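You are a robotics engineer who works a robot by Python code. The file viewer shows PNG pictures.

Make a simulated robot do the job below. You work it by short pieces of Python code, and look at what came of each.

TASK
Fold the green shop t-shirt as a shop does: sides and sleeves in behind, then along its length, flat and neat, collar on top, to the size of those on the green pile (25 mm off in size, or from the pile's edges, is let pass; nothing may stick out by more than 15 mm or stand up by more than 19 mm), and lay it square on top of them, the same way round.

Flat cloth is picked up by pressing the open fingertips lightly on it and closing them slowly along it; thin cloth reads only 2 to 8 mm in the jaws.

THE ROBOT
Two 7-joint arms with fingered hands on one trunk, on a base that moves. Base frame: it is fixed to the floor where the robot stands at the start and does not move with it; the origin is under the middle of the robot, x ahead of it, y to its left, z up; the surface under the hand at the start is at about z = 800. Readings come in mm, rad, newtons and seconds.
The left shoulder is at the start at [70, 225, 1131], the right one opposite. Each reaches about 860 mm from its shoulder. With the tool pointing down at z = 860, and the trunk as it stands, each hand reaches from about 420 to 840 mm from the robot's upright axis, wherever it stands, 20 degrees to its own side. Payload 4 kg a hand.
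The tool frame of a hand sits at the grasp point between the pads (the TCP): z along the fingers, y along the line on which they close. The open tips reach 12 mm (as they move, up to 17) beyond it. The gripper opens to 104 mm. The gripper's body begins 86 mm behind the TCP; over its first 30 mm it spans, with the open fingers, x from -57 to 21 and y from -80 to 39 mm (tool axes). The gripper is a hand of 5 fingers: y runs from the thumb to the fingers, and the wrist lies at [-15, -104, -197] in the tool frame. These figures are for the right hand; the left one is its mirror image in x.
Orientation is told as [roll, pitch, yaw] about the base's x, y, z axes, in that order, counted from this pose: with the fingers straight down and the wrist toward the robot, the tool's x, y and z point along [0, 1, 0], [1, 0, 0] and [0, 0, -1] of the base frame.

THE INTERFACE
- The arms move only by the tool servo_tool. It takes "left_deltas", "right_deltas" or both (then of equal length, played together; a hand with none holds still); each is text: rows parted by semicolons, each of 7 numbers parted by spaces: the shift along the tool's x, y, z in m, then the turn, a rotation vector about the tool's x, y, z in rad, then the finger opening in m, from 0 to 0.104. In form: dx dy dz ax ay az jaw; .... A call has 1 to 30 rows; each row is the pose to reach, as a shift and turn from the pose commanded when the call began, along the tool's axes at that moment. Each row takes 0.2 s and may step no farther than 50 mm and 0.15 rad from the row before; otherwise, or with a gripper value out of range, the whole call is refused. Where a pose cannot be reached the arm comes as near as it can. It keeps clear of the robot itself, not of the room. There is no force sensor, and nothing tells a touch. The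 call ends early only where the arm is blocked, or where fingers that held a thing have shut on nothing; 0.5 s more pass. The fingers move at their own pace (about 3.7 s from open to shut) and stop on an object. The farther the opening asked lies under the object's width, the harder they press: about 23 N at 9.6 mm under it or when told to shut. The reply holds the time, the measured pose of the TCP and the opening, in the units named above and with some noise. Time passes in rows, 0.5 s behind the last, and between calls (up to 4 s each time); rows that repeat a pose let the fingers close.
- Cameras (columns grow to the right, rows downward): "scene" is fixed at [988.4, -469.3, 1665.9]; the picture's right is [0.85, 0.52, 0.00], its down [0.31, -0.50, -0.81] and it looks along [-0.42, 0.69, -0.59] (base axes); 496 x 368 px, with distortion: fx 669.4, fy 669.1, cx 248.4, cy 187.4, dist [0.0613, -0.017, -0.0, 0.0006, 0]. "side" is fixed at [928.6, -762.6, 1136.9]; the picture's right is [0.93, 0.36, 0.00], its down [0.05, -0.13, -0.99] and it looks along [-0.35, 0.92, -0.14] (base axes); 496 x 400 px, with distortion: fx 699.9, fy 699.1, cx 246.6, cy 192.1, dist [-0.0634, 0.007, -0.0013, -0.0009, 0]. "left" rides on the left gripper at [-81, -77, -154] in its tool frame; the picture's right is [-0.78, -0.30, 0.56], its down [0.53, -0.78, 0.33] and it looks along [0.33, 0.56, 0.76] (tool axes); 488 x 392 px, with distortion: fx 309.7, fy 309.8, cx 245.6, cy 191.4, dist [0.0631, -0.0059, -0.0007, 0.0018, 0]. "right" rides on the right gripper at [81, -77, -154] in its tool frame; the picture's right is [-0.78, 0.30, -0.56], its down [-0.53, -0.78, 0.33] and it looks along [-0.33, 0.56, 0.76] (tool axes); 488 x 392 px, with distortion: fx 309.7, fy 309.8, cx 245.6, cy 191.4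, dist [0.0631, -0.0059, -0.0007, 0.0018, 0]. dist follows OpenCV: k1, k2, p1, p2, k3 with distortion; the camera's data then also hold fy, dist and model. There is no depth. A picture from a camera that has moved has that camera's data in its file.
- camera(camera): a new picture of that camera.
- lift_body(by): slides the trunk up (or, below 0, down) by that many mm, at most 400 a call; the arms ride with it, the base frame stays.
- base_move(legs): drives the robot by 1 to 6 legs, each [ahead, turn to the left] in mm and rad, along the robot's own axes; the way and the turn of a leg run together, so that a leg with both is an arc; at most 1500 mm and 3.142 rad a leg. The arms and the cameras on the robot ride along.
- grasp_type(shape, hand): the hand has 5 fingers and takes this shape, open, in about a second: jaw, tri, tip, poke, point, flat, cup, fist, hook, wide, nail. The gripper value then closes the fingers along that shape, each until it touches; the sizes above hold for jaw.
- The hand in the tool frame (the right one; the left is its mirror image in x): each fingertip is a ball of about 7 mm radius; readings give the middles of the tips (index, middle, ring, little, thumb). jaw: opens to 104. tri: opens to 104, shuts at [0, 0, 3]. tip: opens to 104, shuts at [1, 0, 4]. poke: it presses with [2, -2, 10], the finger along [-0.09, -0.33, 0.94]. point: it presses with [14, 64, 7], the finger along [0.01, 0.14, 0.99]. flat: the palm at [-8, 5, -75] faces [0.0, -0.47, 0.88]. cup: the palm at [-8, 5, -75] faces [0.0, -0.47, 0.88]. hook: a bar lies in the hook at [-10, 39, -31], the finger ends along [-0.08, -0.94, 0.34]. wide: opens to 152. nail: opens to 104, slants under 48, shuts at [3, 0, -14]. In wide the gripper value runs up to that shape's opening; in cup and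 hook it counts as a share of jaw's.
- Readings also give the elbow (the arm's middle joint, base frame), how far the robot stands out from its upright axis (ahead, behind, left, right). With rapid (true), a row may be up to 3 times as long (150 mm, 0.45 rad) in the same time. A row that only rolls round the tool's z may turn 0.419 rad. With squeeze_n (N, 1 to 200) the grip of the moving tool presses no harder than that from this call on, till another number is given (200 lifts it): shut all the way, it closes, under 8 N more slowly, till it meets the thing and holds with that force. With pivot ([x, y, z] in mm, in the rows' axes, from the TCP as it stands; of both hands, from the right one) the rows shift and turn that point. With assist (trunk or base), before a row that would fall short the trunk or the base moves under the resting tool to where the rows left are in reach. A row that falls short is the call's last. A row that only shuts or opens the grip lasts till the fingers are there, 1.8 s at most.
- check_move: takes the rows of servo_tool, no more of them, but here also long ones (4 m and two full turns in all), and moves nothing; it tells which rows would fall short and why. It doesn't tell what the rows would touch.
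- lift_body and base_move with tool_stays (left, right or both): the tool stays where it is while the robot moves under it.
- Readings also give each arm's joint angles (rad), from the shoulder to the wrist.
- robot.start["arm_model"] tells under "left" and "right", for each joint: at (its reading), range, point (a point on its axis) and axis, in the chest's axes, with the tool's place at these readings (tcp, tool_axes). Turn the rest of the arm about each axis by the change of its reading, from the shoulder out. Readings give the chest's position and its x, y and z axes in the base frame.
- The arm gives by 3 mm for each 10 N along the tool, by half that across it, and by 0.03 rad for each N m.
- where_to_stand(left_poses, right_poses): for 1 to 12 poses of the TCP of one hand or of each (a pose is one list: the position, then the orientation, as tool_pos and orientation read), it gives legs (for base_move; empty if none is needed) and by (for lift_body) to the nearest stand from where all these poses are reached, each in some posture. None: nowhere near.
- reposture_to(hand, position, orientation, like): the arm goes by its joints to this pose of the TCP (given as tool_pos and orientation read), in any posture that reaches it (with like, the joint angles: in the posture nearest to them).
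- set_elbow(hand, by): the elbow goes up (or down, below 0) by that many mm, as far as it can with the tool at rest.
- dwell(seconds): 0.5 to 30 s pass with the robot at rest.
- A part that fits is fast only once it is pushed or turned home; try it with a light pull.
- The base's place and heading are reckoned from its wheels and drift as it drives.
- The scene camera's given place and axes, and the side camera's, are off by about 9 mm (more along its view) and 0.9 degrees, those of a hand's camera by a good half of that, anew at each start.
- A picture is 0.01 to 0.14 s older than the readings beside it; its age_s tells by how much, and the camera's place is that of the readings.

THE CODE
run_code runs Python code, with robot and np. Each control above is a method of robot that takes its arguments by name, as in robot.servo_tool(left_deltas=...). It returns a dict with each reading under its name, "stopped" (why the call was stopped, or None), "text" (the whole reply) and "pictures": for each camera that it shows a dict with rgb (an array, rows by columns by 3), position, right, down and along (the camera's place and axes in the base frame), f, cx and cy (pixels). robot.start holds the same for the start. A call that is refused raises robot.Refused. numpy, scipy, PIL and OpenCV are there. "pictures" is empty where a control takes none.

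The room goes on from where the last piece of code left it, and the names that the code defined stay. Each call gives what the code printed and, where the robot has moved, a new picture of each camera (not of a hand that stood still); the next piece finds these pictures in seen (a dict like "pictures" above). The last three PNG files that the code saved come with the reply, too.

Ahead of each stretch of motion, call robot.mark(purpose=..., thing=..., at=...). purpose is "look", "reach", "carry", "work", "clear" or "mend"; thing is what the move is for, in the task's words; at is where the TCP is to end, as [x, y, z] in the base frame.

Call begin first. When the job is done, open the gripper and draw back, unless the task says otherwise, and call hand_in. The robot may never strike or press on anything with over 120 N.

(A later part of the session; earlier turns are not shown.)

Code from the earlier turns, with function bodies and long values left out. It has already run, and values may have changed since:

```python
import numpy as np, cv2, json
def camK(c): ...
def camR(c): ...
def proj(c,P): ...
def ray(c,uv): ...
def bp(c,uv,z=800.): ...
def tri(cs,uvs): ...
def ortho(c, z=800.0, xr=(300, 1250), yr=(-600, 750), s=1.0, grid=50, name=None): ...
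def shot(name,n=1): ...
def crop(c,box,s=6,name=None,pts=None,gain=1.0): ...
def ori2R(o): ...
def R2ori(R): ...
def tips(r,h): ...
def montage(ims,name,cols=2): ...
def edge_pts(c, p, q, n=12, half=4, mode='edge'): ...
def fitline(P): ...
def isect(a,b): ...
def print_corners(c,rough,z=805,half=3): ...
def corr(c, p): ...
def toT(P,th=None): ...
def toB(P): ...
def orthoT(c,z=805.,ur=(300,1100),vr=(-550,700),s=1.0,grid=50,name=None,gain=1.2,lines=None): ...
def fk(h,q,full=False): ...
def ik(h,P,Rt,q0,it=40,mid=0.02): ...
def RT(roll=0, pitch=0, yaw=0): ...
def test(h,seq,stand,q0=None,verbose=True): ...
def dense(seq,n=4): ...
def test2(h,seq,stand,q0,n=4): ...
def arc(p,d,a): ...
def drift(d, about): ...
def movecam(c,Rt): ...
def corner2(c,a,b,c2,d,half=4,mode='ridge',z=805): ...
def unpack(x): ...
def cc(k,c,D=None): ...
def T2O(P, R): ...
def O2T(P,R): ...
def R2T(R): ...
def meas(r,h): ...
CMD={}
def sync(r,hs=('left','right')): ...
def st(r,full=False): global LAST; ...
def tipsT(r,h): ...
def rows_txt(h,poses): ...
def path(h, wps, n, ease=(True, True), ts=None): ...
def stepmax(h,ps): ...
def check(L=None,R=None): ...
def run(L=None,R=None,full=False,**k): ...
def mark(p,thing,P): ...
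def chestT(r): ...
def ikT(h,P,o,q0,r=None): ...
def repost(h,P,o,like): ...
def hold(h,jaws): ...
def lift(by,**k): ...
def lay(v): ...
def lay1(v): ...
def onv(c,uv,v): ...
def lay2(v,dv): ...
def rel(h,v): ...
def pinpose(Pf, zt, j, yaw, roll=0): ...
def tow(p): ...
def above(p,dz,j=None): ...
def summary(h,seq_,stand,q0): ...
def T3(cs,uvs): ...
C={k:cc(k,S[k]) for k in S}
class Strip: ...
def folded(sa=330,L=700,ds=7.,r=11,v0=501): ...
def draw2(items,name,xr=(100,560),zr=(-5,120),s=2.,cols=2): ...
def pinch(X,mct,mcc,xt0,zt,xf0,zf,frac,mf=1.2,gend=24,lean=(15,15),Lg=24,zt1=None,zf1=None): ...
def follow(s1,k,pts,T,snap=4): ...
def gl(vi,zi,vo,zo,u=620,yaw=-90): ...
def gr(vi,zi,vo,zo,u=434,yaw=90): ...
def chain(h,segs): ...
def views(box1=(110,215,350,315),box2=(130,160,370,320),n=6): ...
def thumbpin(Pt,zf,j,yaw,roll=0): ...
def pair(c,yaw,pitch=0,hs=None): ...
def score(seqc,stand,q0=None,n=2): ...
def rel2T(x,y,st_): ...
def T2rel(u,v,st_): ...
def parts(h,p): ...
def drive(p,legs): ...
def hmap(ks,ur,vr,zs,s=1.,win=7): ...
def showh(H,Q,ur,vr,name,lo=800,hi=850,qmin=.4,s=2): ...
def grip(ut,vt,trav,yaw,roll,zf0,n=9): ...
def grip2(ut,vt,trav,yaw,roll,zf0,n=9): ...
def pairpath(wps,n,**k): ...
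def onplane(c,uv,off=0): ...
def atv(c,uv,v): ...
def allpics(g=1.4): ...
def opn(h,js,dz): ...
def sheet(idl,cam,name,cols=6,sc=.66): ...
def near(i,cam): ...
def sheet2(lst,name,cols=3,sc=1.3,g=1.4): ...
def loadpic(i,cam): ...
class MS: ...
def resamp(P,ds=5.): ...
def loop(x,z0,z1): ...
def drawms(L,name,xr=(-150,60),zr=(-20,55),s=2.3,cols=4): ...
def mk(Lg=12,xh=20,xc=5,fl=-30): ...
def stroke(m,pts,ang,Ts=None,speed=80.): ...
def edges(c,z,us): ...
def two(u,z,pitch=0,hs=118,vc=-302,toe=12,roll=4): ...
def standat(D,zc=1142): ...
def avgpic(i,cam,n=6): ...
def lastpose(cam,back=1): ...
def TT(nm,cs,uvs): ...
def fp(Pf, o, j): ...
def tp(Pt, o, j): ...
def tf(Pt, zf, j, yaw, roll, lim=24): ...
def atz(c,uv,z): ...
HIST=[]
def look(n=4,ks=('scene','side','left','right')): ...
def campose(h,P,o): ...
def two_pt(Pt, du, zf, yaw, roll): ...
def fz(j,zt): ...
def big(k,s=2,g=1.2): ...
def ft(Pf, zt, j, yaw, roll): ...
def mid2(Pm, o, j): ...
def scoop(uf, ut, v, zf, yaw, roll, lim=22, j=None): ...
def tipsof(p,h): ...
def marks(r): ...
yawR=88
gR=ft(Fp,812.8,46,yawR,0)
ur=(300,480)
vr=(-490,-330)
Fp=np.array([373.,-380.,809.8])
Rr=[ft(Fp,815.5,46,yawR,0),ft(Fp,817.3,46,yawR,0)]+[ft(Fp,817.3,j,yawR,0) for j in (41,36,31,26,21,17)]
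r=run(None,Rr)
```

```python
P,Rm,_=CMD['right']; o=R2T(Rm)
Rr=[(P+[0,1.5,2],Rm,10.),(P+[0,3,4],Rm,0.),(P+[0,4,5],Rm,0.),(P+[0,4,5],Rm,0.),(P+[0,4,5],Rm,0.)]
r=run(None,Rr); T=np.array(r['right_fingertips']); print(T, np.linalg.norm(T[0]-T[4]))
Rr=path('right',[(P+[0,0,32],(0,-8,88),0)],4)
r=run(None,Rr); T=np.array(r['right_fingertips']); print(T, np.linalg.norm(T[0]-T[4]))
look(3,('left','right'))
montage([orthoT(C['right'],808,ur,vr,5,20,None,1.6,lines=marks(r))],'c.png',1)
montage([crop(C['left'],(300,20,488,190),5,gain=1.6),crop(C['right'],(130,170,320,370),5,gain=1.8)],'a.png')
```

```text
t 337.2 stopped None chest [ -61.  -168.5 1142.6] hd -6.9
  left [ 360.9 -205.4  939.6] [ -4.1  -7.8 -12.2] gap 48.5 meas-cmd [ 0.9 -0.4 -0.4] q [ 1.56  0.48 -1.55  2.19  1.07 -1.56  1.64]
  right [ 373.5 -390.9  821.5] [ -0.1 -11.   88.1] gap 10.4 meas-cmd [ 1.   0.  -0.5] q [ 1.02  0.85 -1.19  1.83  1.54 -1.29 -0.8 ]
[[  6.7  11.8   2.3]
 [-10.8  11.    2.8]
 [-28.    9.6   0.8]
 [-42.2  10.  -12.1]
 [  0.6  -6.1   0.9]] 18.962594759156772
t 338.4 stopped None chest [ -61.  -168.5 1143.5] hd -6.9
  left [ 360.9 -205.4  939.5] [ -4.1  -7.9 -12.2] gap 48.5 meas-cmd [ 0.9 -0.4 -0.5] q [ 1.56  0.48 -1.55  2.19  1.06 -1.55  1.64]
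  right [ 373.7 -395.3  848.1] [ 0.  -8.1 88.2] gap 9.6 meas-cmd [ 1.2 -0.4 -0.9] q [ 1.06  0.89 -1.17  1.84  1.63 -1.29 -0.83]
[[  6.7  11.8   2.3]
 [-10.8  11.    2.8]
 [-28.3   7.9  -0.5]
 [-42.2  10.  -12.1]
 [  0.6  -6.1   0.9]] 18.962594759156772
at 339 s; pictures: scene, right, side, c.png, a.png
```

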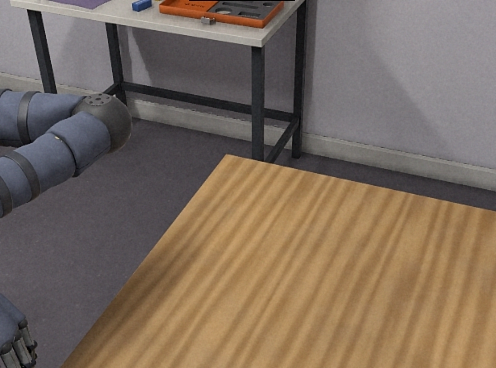

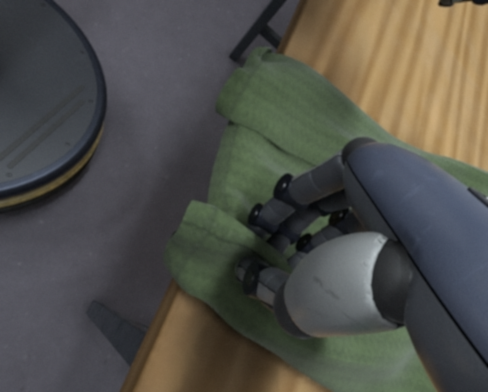

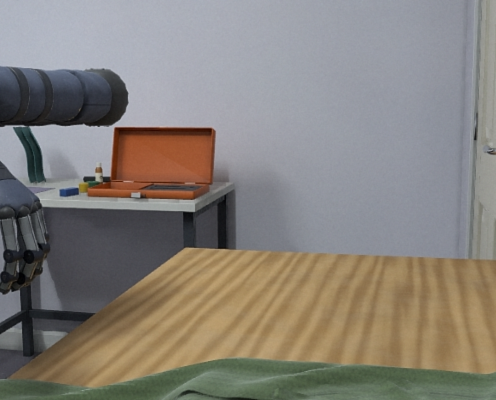

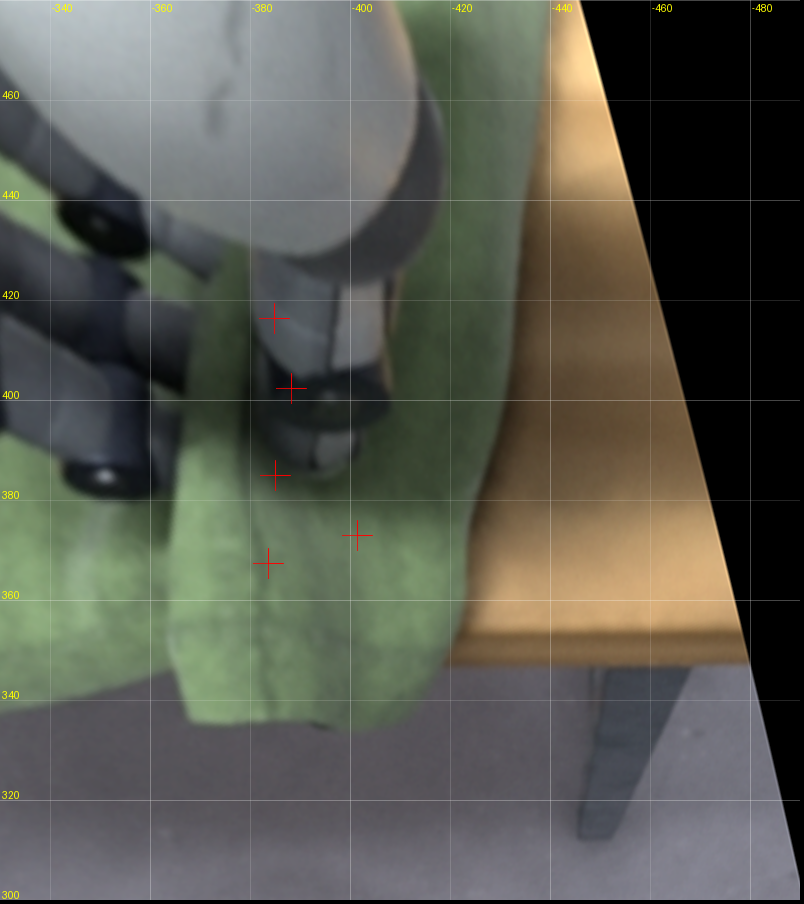

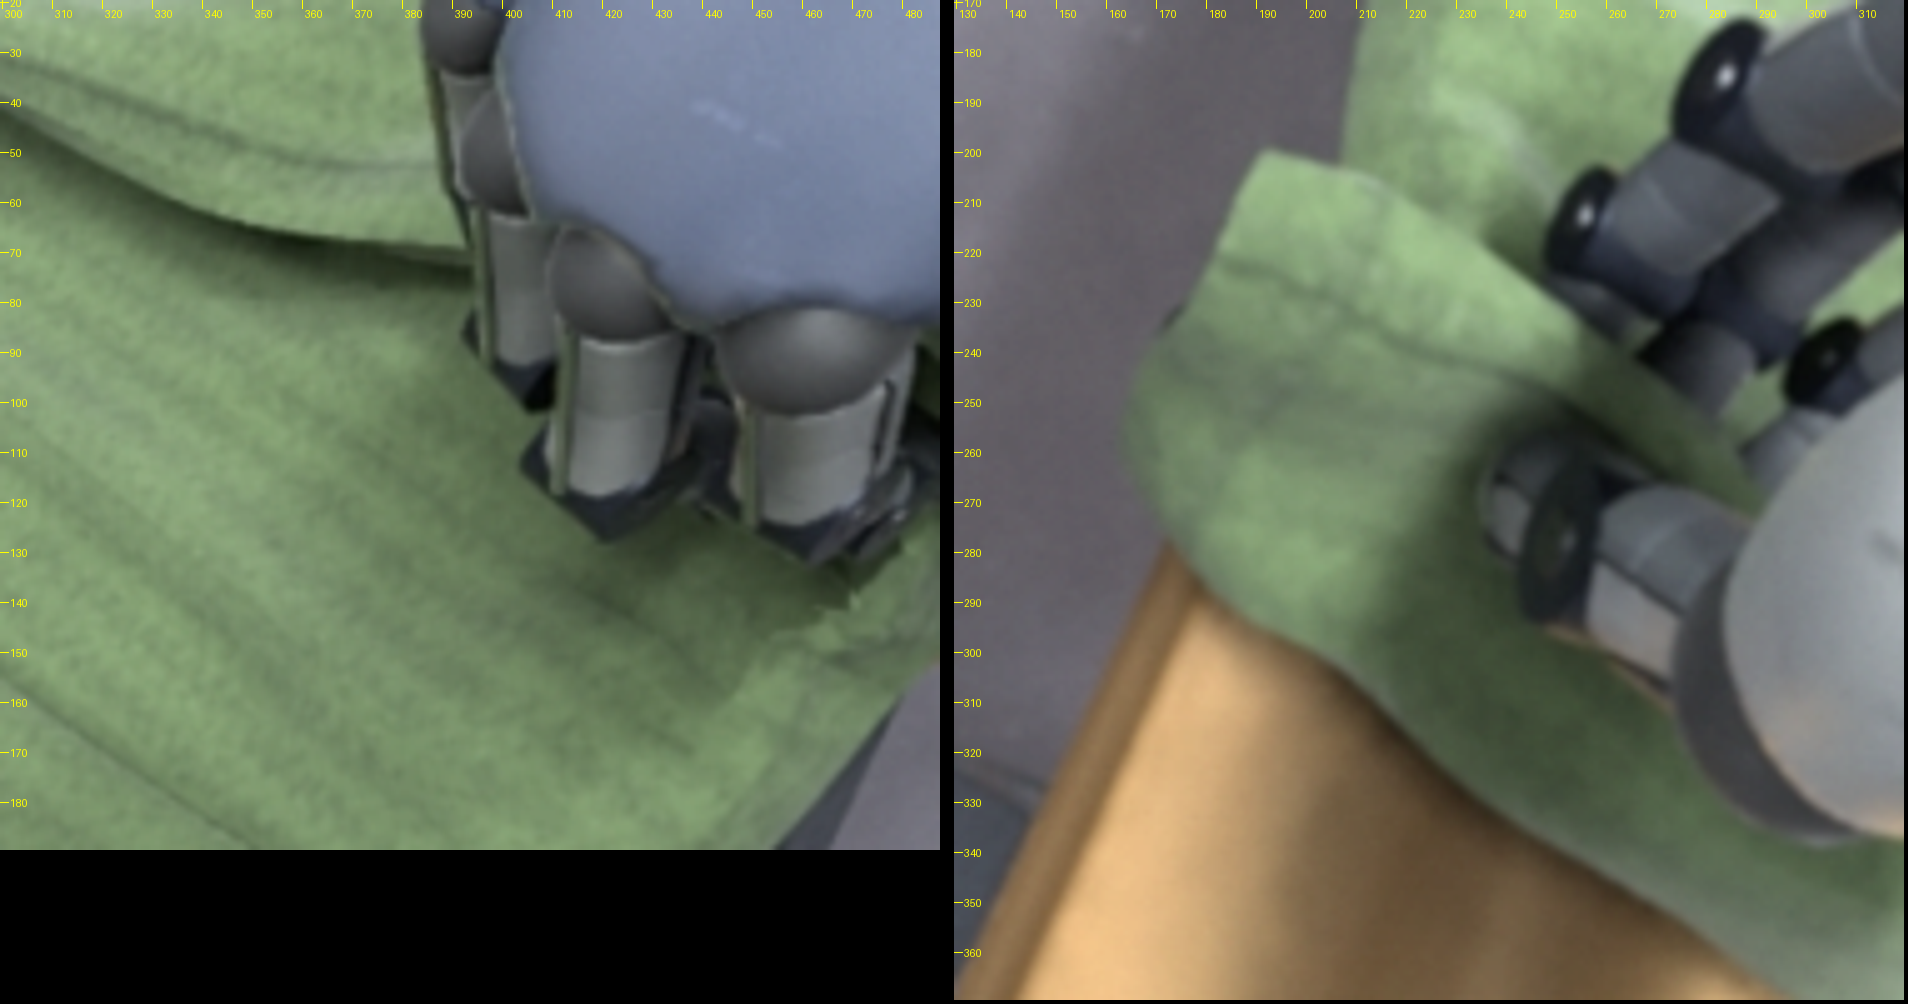

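```python
def mid2L(Pm,o,j):
    R=RT(*o); return (np.array(Pm,float)-R@[2.5,j/2+7.5,4.0],R,float(j))
pinL=mid2L((376,-255,811.3),(-3,0,-28),0); print(tipsof(pinL,'left'))
Lr=path('left',[((366,-235,880),(-4,-3,-22),18),above(pinL,20,3),above(pinL,0)],13)
check(Lr,None)
mark('mend','hem of the shirt',pinL[0])
r=run(Lr,None); print(tipsT(r,'left').round(1))
Rr=path('right',[((376,-420,856),(0,-6,88),0),((382,-445,868),(0,-3,88),0)],7)
r=run(None,Rr,squeeze_n=2); T=np.array(r['right_fingertips']); print(T, np.linalg.norm(T[0]-T[4]))
look(3,('left','right'))
montage([big('left',2,1.4),big('right',2,1.4)],'a.png')
```

```text
[[ 372.  -262.5  811.9]
 [ 380.  -247.5  811.1]
 [ 387.6 -233.2  814. ]
 [ 396.2 -220.1  825.2]
 [ 361.6 -250.1  812.6]]
left 13 rows, max step 13.7 mm 0.041 rad
every row is in reach
left fingertips at the last pose, as now bent (base frame): [[439.0, -203.0, 811.0], [444.0, -187.0, 810.0], [450.0, -170.0, 812.0], [457.0, -156.0, 825.0], [380.0, -177.0, 812.0]]
t 341.8 stopped None chest [ -61.5 -168.4 1142.6] hd -6.9
  left [ 369.  -255.1  816.7] [ -3.2  -0.1 -27.8] gap 0.0 meas-cmd [ 0.7 -1.6  1.3] q [ 1.34  0.39 -1.78  2.05  0.59 -1.27  1.52]
  right [ 373.4 -395.2  848.1] [ 0.  -8.1 88.2] gap 8.9 meas-cmd [ 0.9 -0.3 -0.9] q [ 1.06  0.89 -1.16  1.84  1.63 -1.3  -0.83]
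[[ 368.6 -262.7  813.5]
 [ 374.6 -245.2  812.5]
 [ 381.9 -229.8  814.8]
 [ 390.9 -218.1  826.5]
 [ 364.6 -251.7  812.7]]
t 343.8 stopped None chest [ -61.4 -168.6 1142.5] hd -6.9
  left [ 368.6 -254.7  815.8] [ -3.1  -0.1 -27.9] gap 0.0 meas-cmd [ 0.3 -1.3  0.4] q [ 1.34  0.39 -1.78  2.05  0.59 -1.27  1.52]
  right [ 383.  -445.6  867.6] [-0.1 -3.2 88.2] gap 5.2 meas-cmd [ 1.  -0.6 -0.4] q [ 1.04  0.98 -1.08  1.74  1.79 -1.33 -1.03]
[[  6.2  11.4   4.5]
 [-10.8   9.2   3. ]
 [-28.5   5.9   1.8]
 [-43.    8.6 -11.4]
 [ -0.2  -7.9   3.3]] 20.36884876471913
at 344 s; pictures: scene, right, left, side, a.png
```

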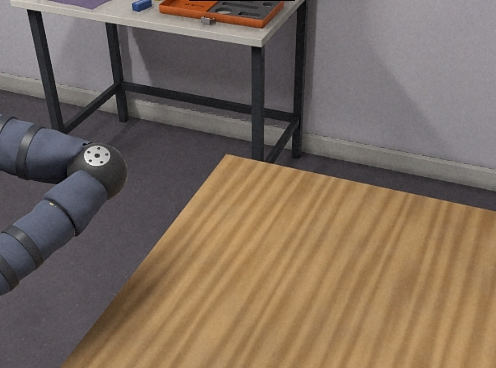

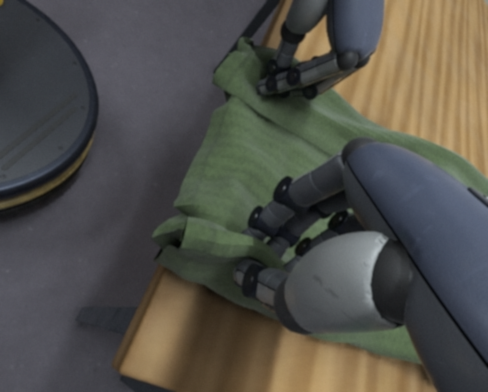

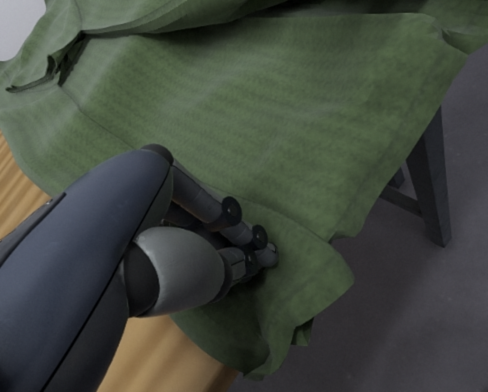

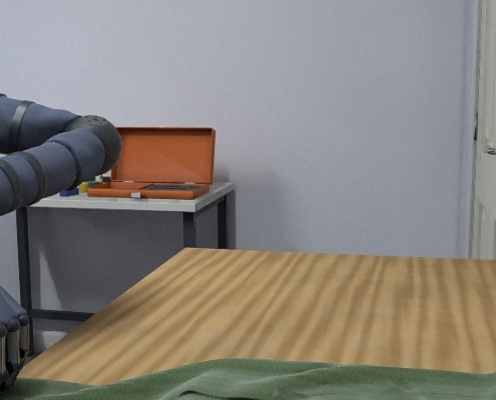

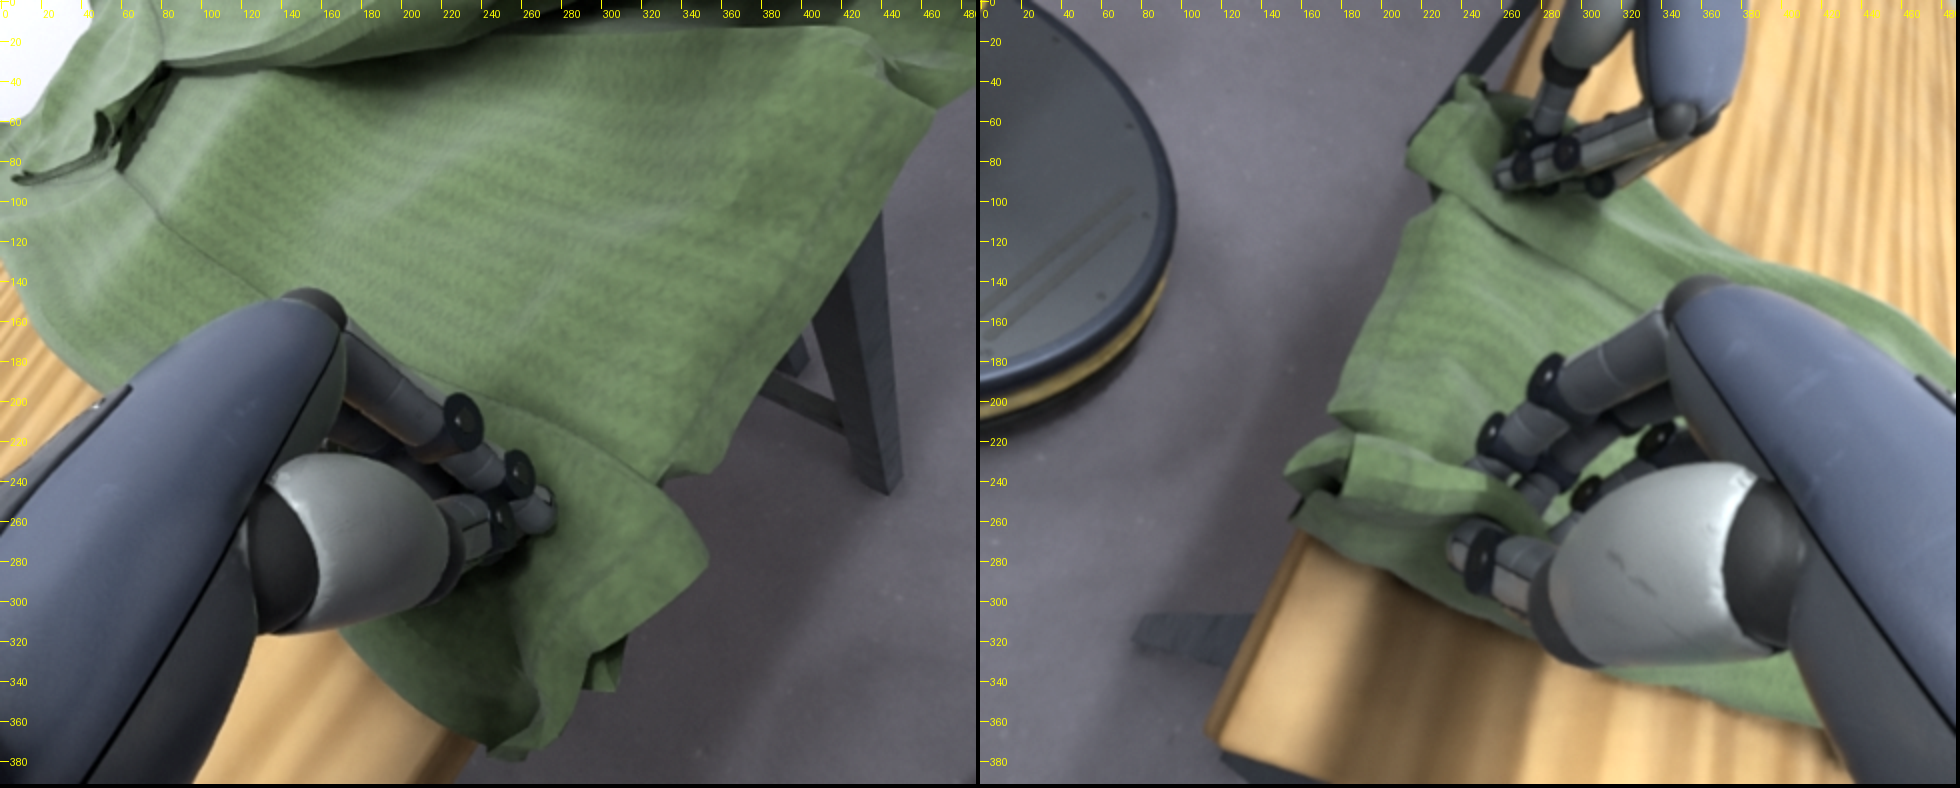

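```python
ur=(300,520);vr=(-490,-160)
montage([orthoT(C['left'],806,ur,vr,3,20,None,1.5),orthoT(C['right'],806,ur,vr,3,20,None,1.5)],'c.png')
montage([crop(C['left'],(340,0,488,120),6,gain=1.6),crop(C['right'],(130,170,320,330),5,gain=1.8)],'a.png')
montage([crop(C['left'],(160,170,400,392),4,gain=1.6),crop(C['right'],(190,20,350,150),6,gain=1.8)],'b.png')
```

```text
at 344 s; pictures: c.png, a.png, b.png
```

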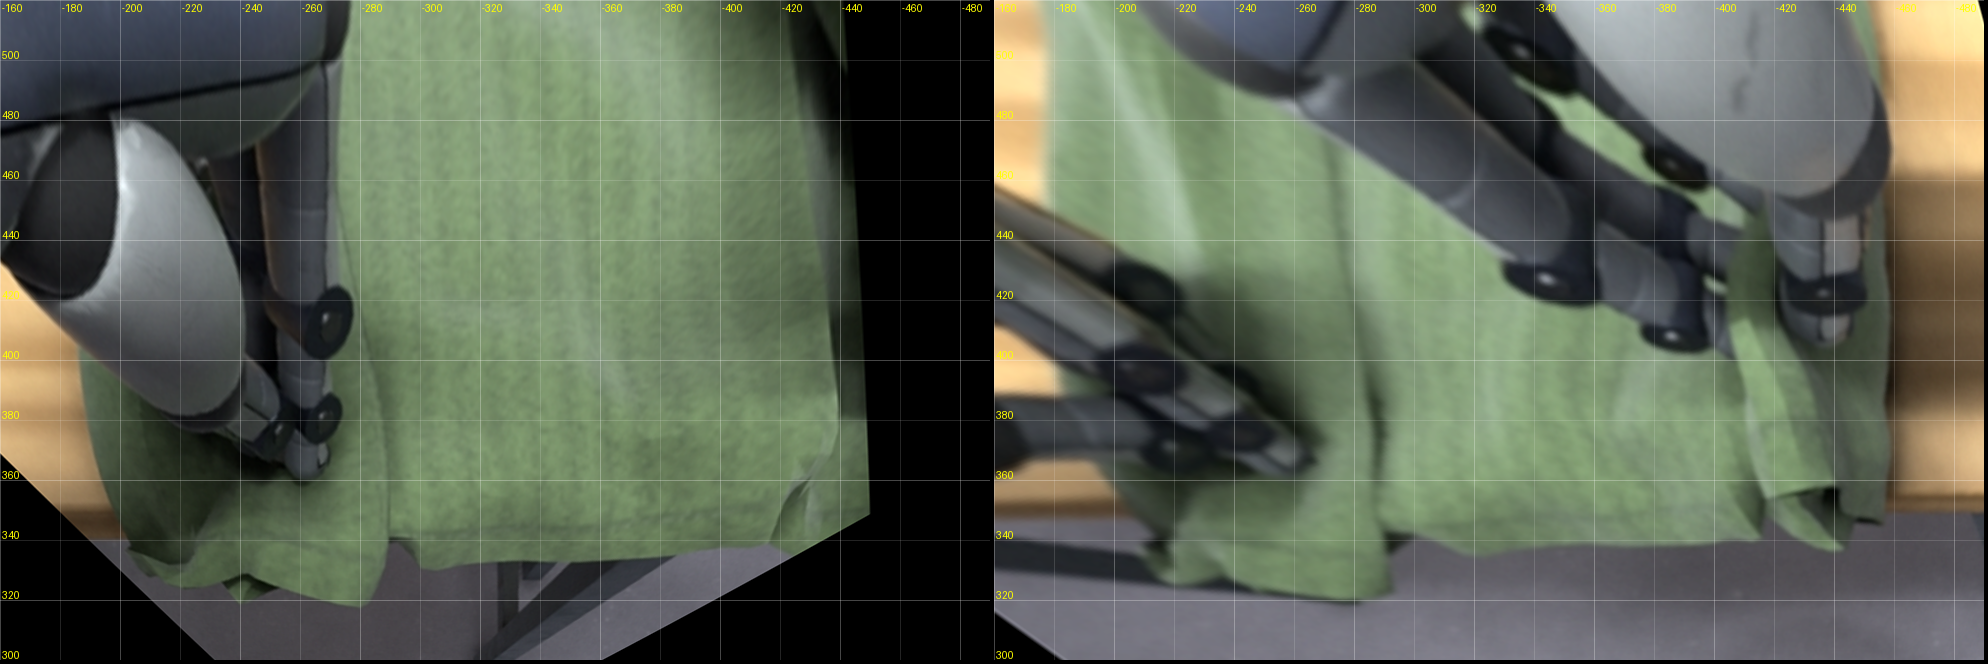

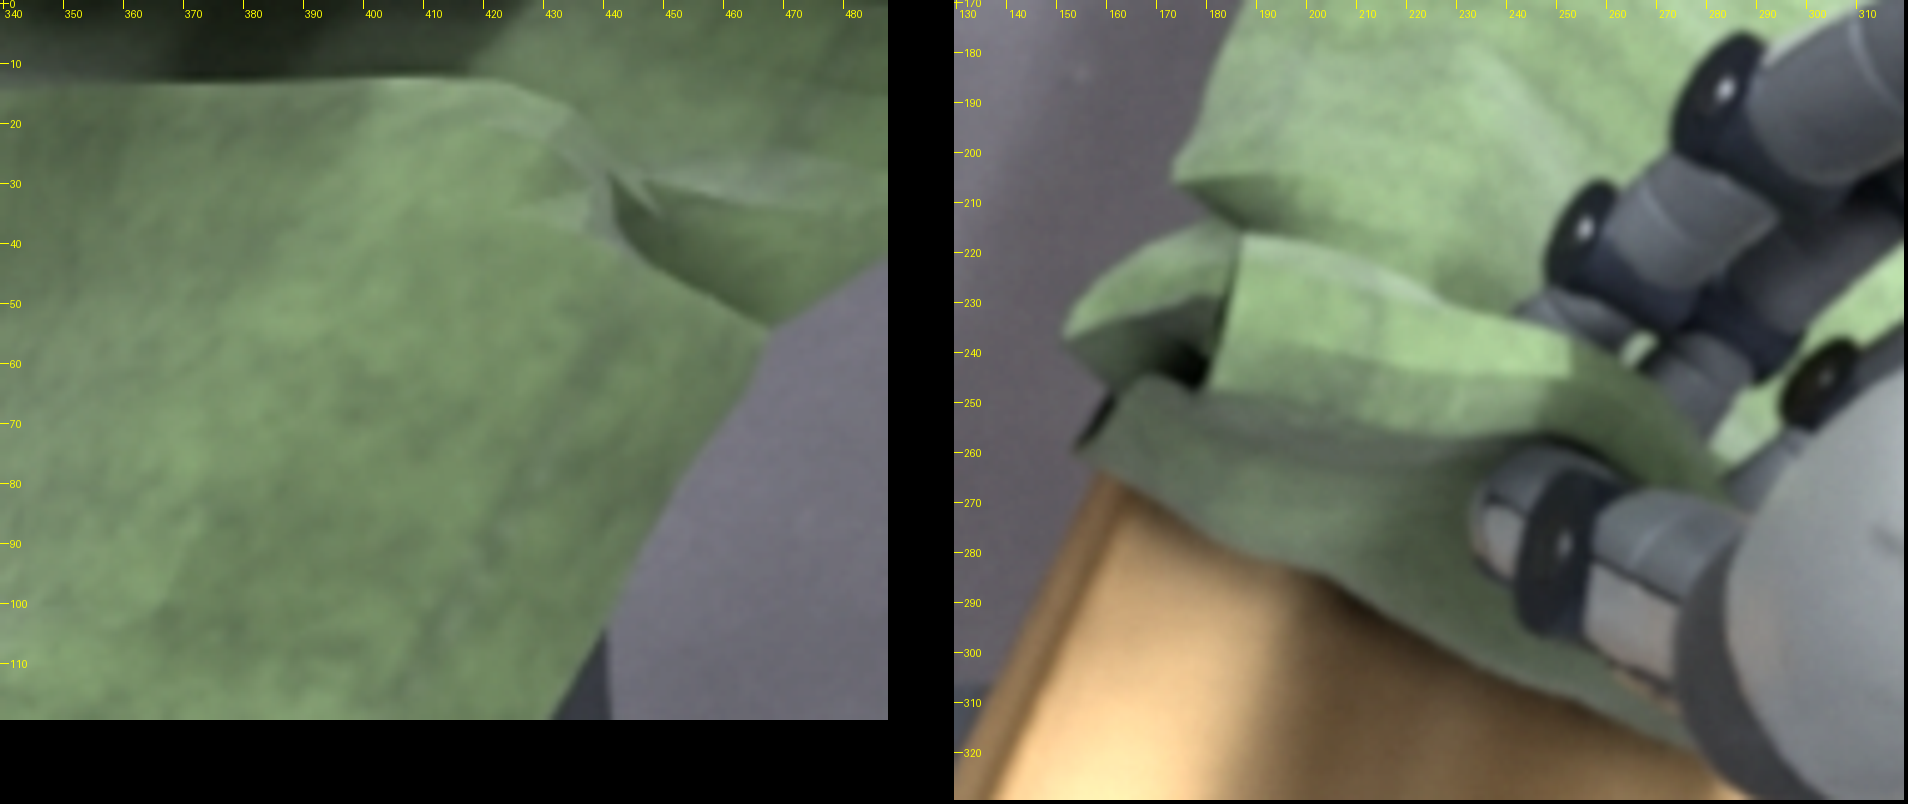

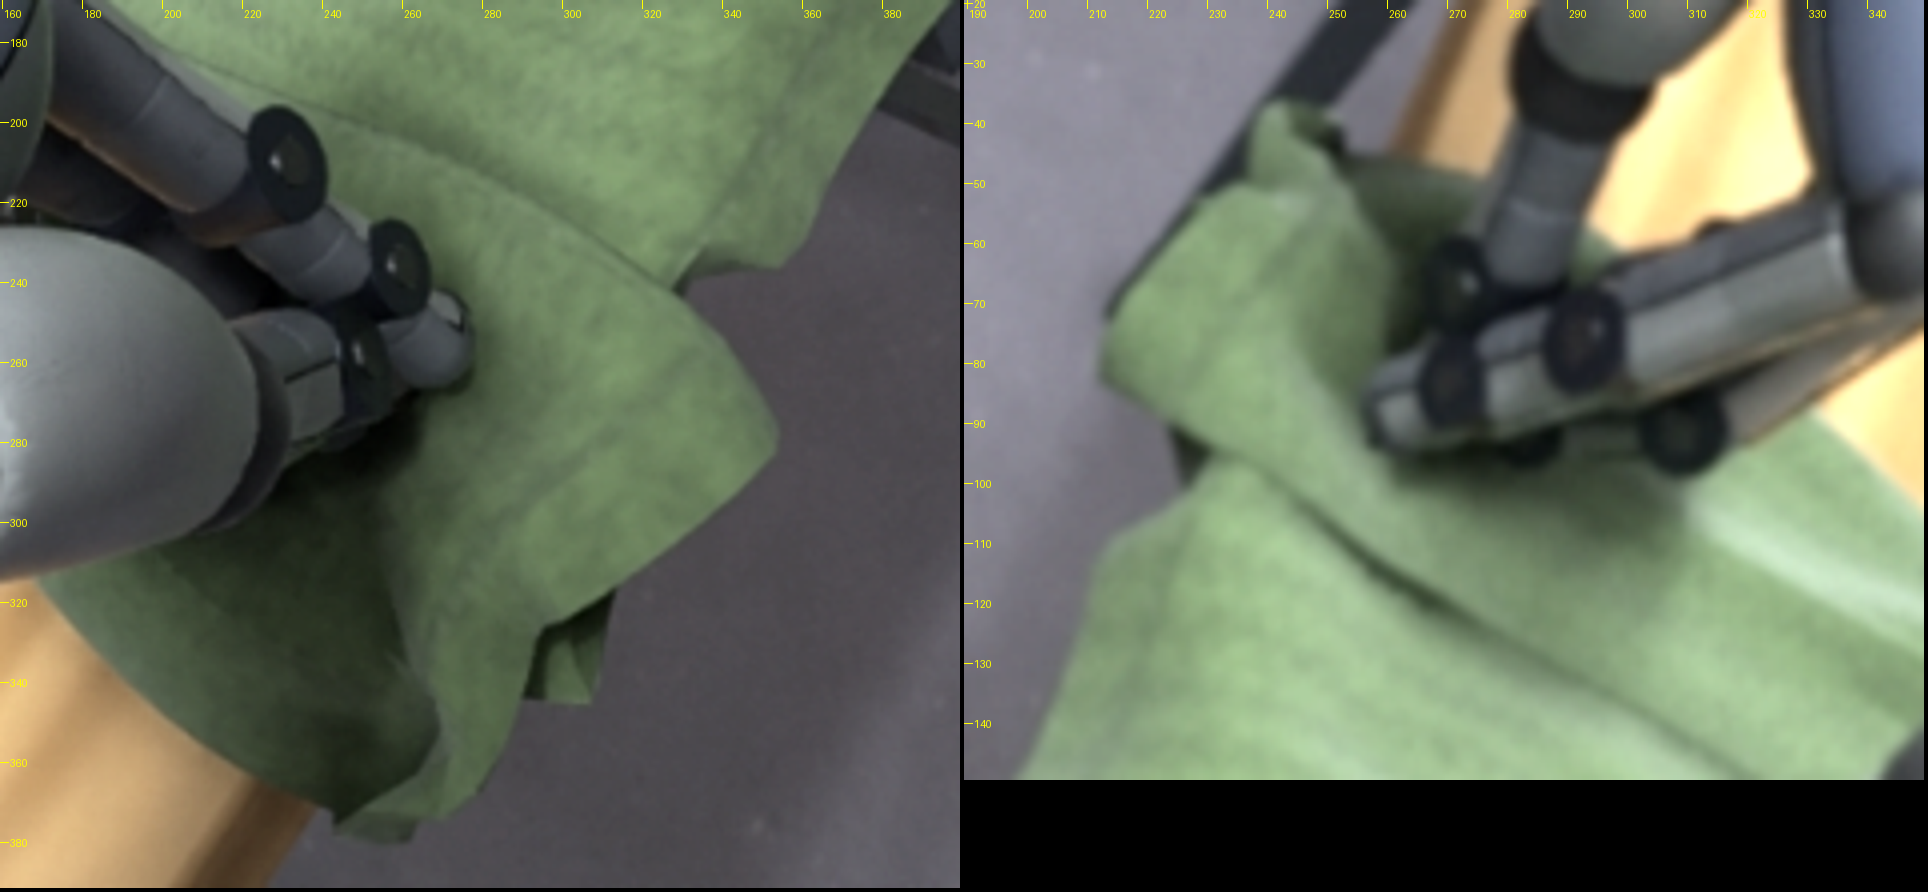

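```python
TT('hem pt',[C['left'],C['right']],[(467,54),(173,206)])
TT('notch',[C['left'],C['right']],[(441,29),(187,217)])
T=tipsT(r,'right'); print(T.round(1)); print(proj(C['left'],toB(T)).round())
ur=(320,480);vr=(-460,-290)
H,Q=hmap(['left','right'],ur,vr,np.arange(795,870,1.),win=4)
showh(H,Q,ur,vr,'a.png',795,860,s=5)
```

```text
hem pt [ 340.1 -416.   806.3] [[-1.2, -0.2], [-0.7, -0.2]]
notch [ 353.4 -421.2  815.9] [[4.5, 0.7], [3.1, 0.6]]
[[ 377.2 -434.3  862.5]
 [ 394.1 -436.9  864.1]
 [ 411.7 -440.7  865.5]
 [ 426.3 -437.7  878.6]
 [ 383.  -453.7  864.7]]
[[ 409.  -75.]
 [ 379.  -80.]
 [ 353.  -85.]
 [ 321. -104.]
 [ 422. -116.]]
at 344 s; pictures: a.png
```

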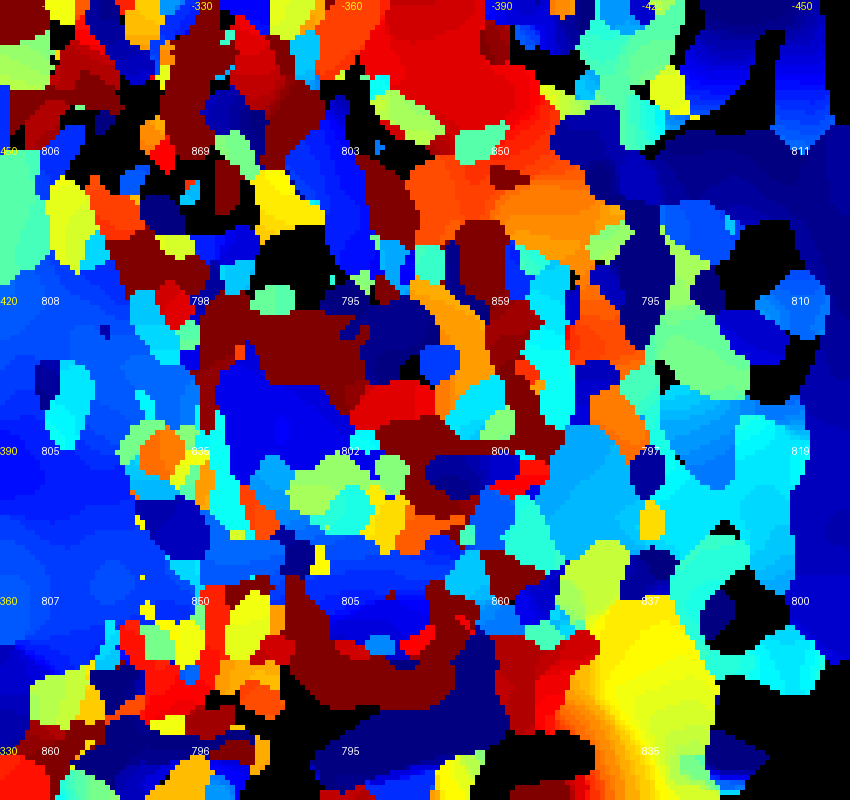

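```python
Rr=path('right',[((398,-476,892),(0,2,88),0)],6)
r=run(None,Rr); T=np.array(r['right_fingertips']); print(T, np.linalg.norm(T[0]-T[4]))
look(3,('left','right'))
montage([big('left',2,1.4),big('right',2,1.4)],'a.png')
montage([crop(C['left'],(340,0,488,120),6,gain=1.6),crop(C['right'],(130,170,320,330),5,gain=1.8)],'b.png')
```

```text
t 345.7 stopped None chest [ -61.3 -168.6 1142.5] hd -6.9
  left [ 368.7 -254.8  815.7] [ -3.1  -0.1 -27.9] gap 0.0 meas-cmd [ 0.4 -1.3  0.3] q [ 1.34  0.39 -1.78  2.05  0.59 -1.27  1.52]
  right [ 399.4 -476.5  891.3] [ 0.   1.8 88.2] gap 4.4 meas-cmd [ 1.4 -0.5 -0.7] q [ 1.05  1.   -1.02  1.61  1.92 -1.4  -1.16]
[[  6.4  10.1   3.9]
 [-11.    9.2   4.2]
 [-27.4   5.4   1. ]
 [-42.9   7.1 -12.2]
 [ -0.2  -7.9   3.3]] 19.181240835774936
at 346 s; pictures: scene, right, side, a.png, b.png
```

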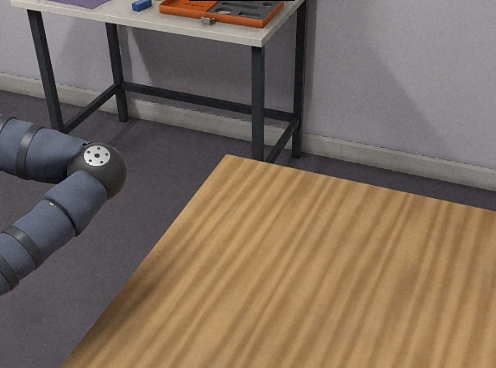

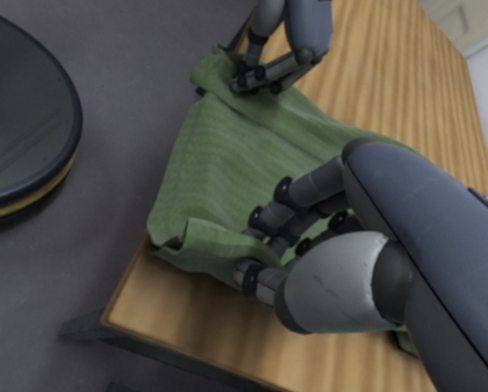

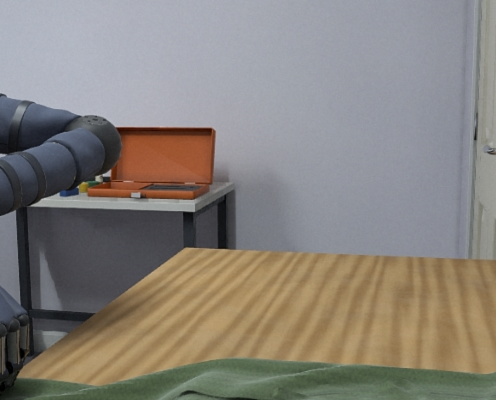

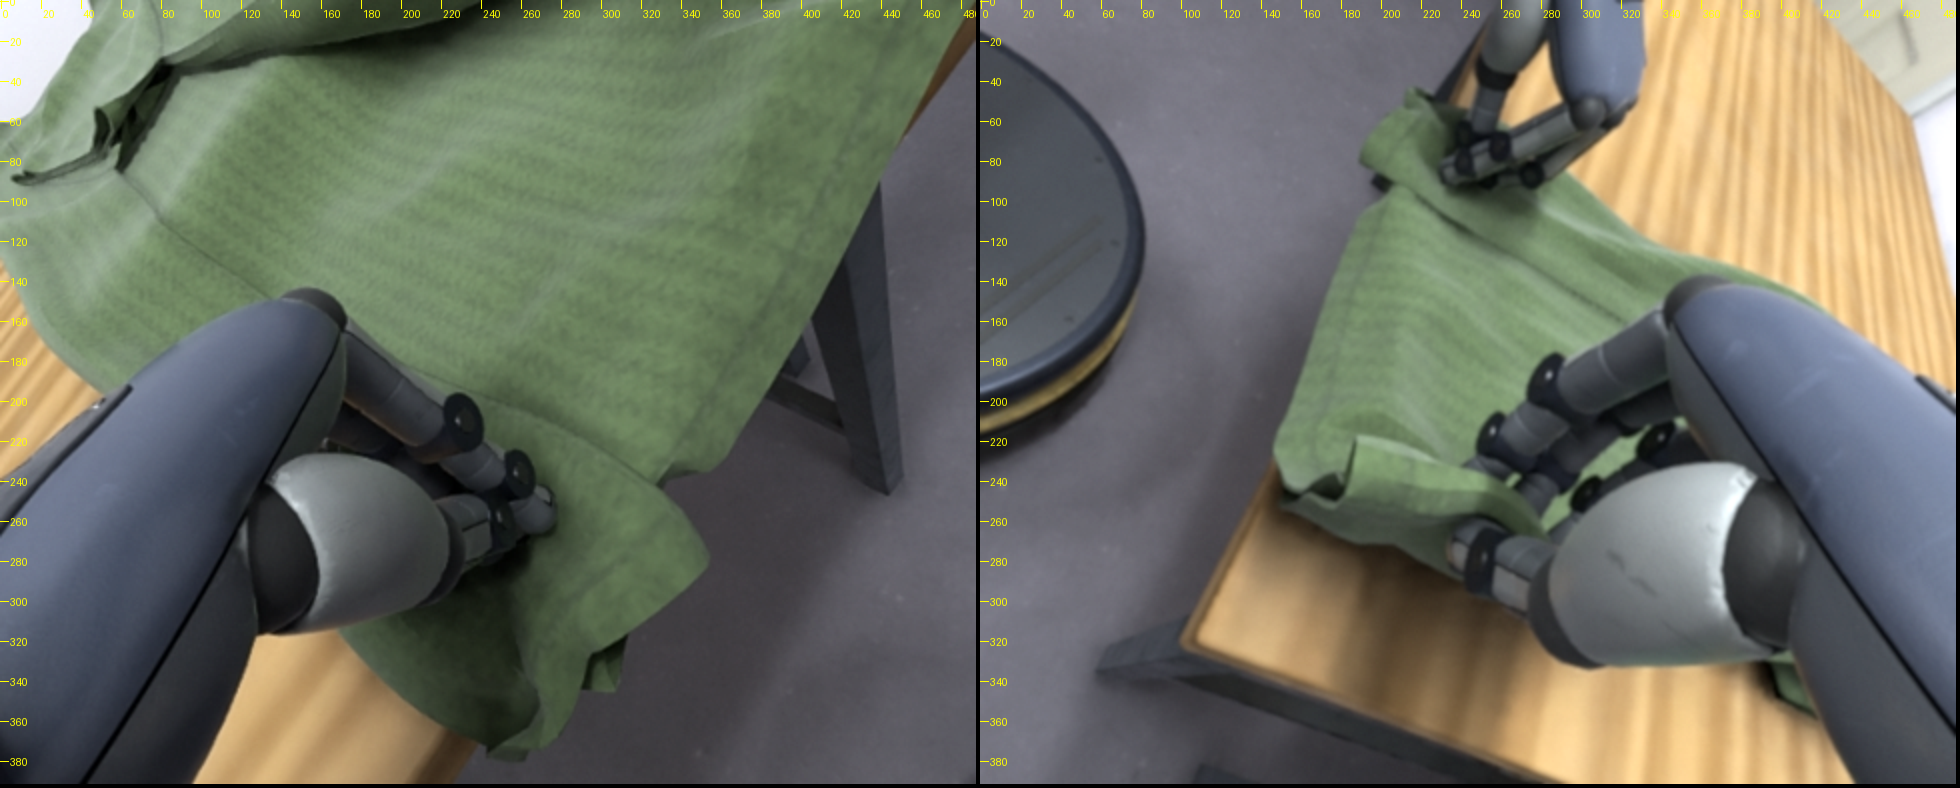

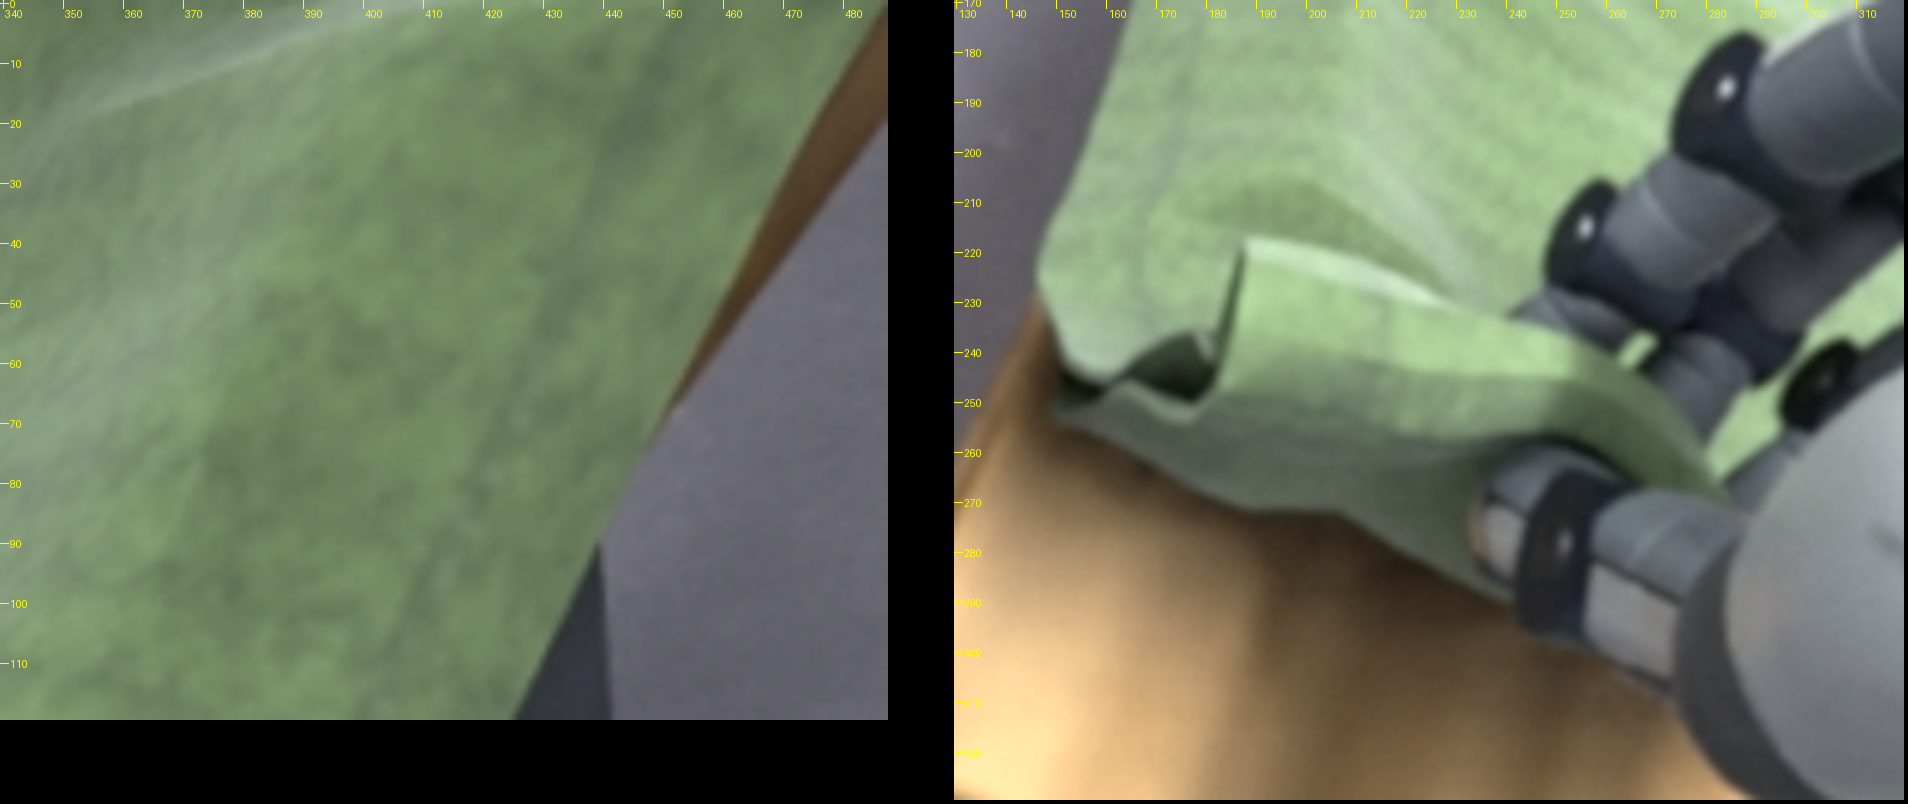

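```python
Rr=path('right',[((386,-432,893),(0,0,88),0),((374,-378,866),(0,-5,87),0),((369,-342,830),(0,-8,86),0)],13)
Lr=path('left',[(CMD['left'][0]+[0,2,20],(-3,0,-28),3),((365,-185,915),(-4,-6,-18),40)],8); Lr+=[Lr[-1]]*5
mark('work','right hem flap of the shirt',(369,-342,830))
r=run(Lr,Rr,squeeze_n=14); T=np.array(r['right_fingertips']); print(T, np.linalg.norm(T[0]-T[4]))
look(3,('left','right'))
montage([big('left',2,1.3),big('right',2,1.4)],'a.png')
ur=(290,640);vr=(-490,-150)
montage([orthoT(C['left'],808,ur,vr,2.8,20,None,1.5),orthoT(C['right'],808,ur,vr,2.8,20,None,1.5)],'c.png')
```

```text
t 348.6 stopped None chest [ -61.  -168.4 1142.8] hd -6.9
  left [ 366.4 -185.5  914.1] [ -4.   -6.  -17.9] gap 37.7 meas-cmd [ 1.4 -0.5 -0.9] q [ 1.53  0.58 -1.62  2.24  0.97 -1.43  1.54]
  right [ 369.4 -342.2  829.7] [ 0.  -7.7 85.9] gap 2.2 meas-cmd [ 0.4 -0.2 -0.3] q [ 1.03  0.79 -1.2   1.87  1.52 -1.23 -0.66]
[[  6.4  10.1   3.9]
 [-10.9   7.9   3. ]
 [-26.8   3.9   1. ]
 [-43.4   5.5 -11.9]
 [  0.9  -4.9   1.2]] 16.203086125797146
at 349 s; pictures: scene, right, left, side, a.png, c.png
```

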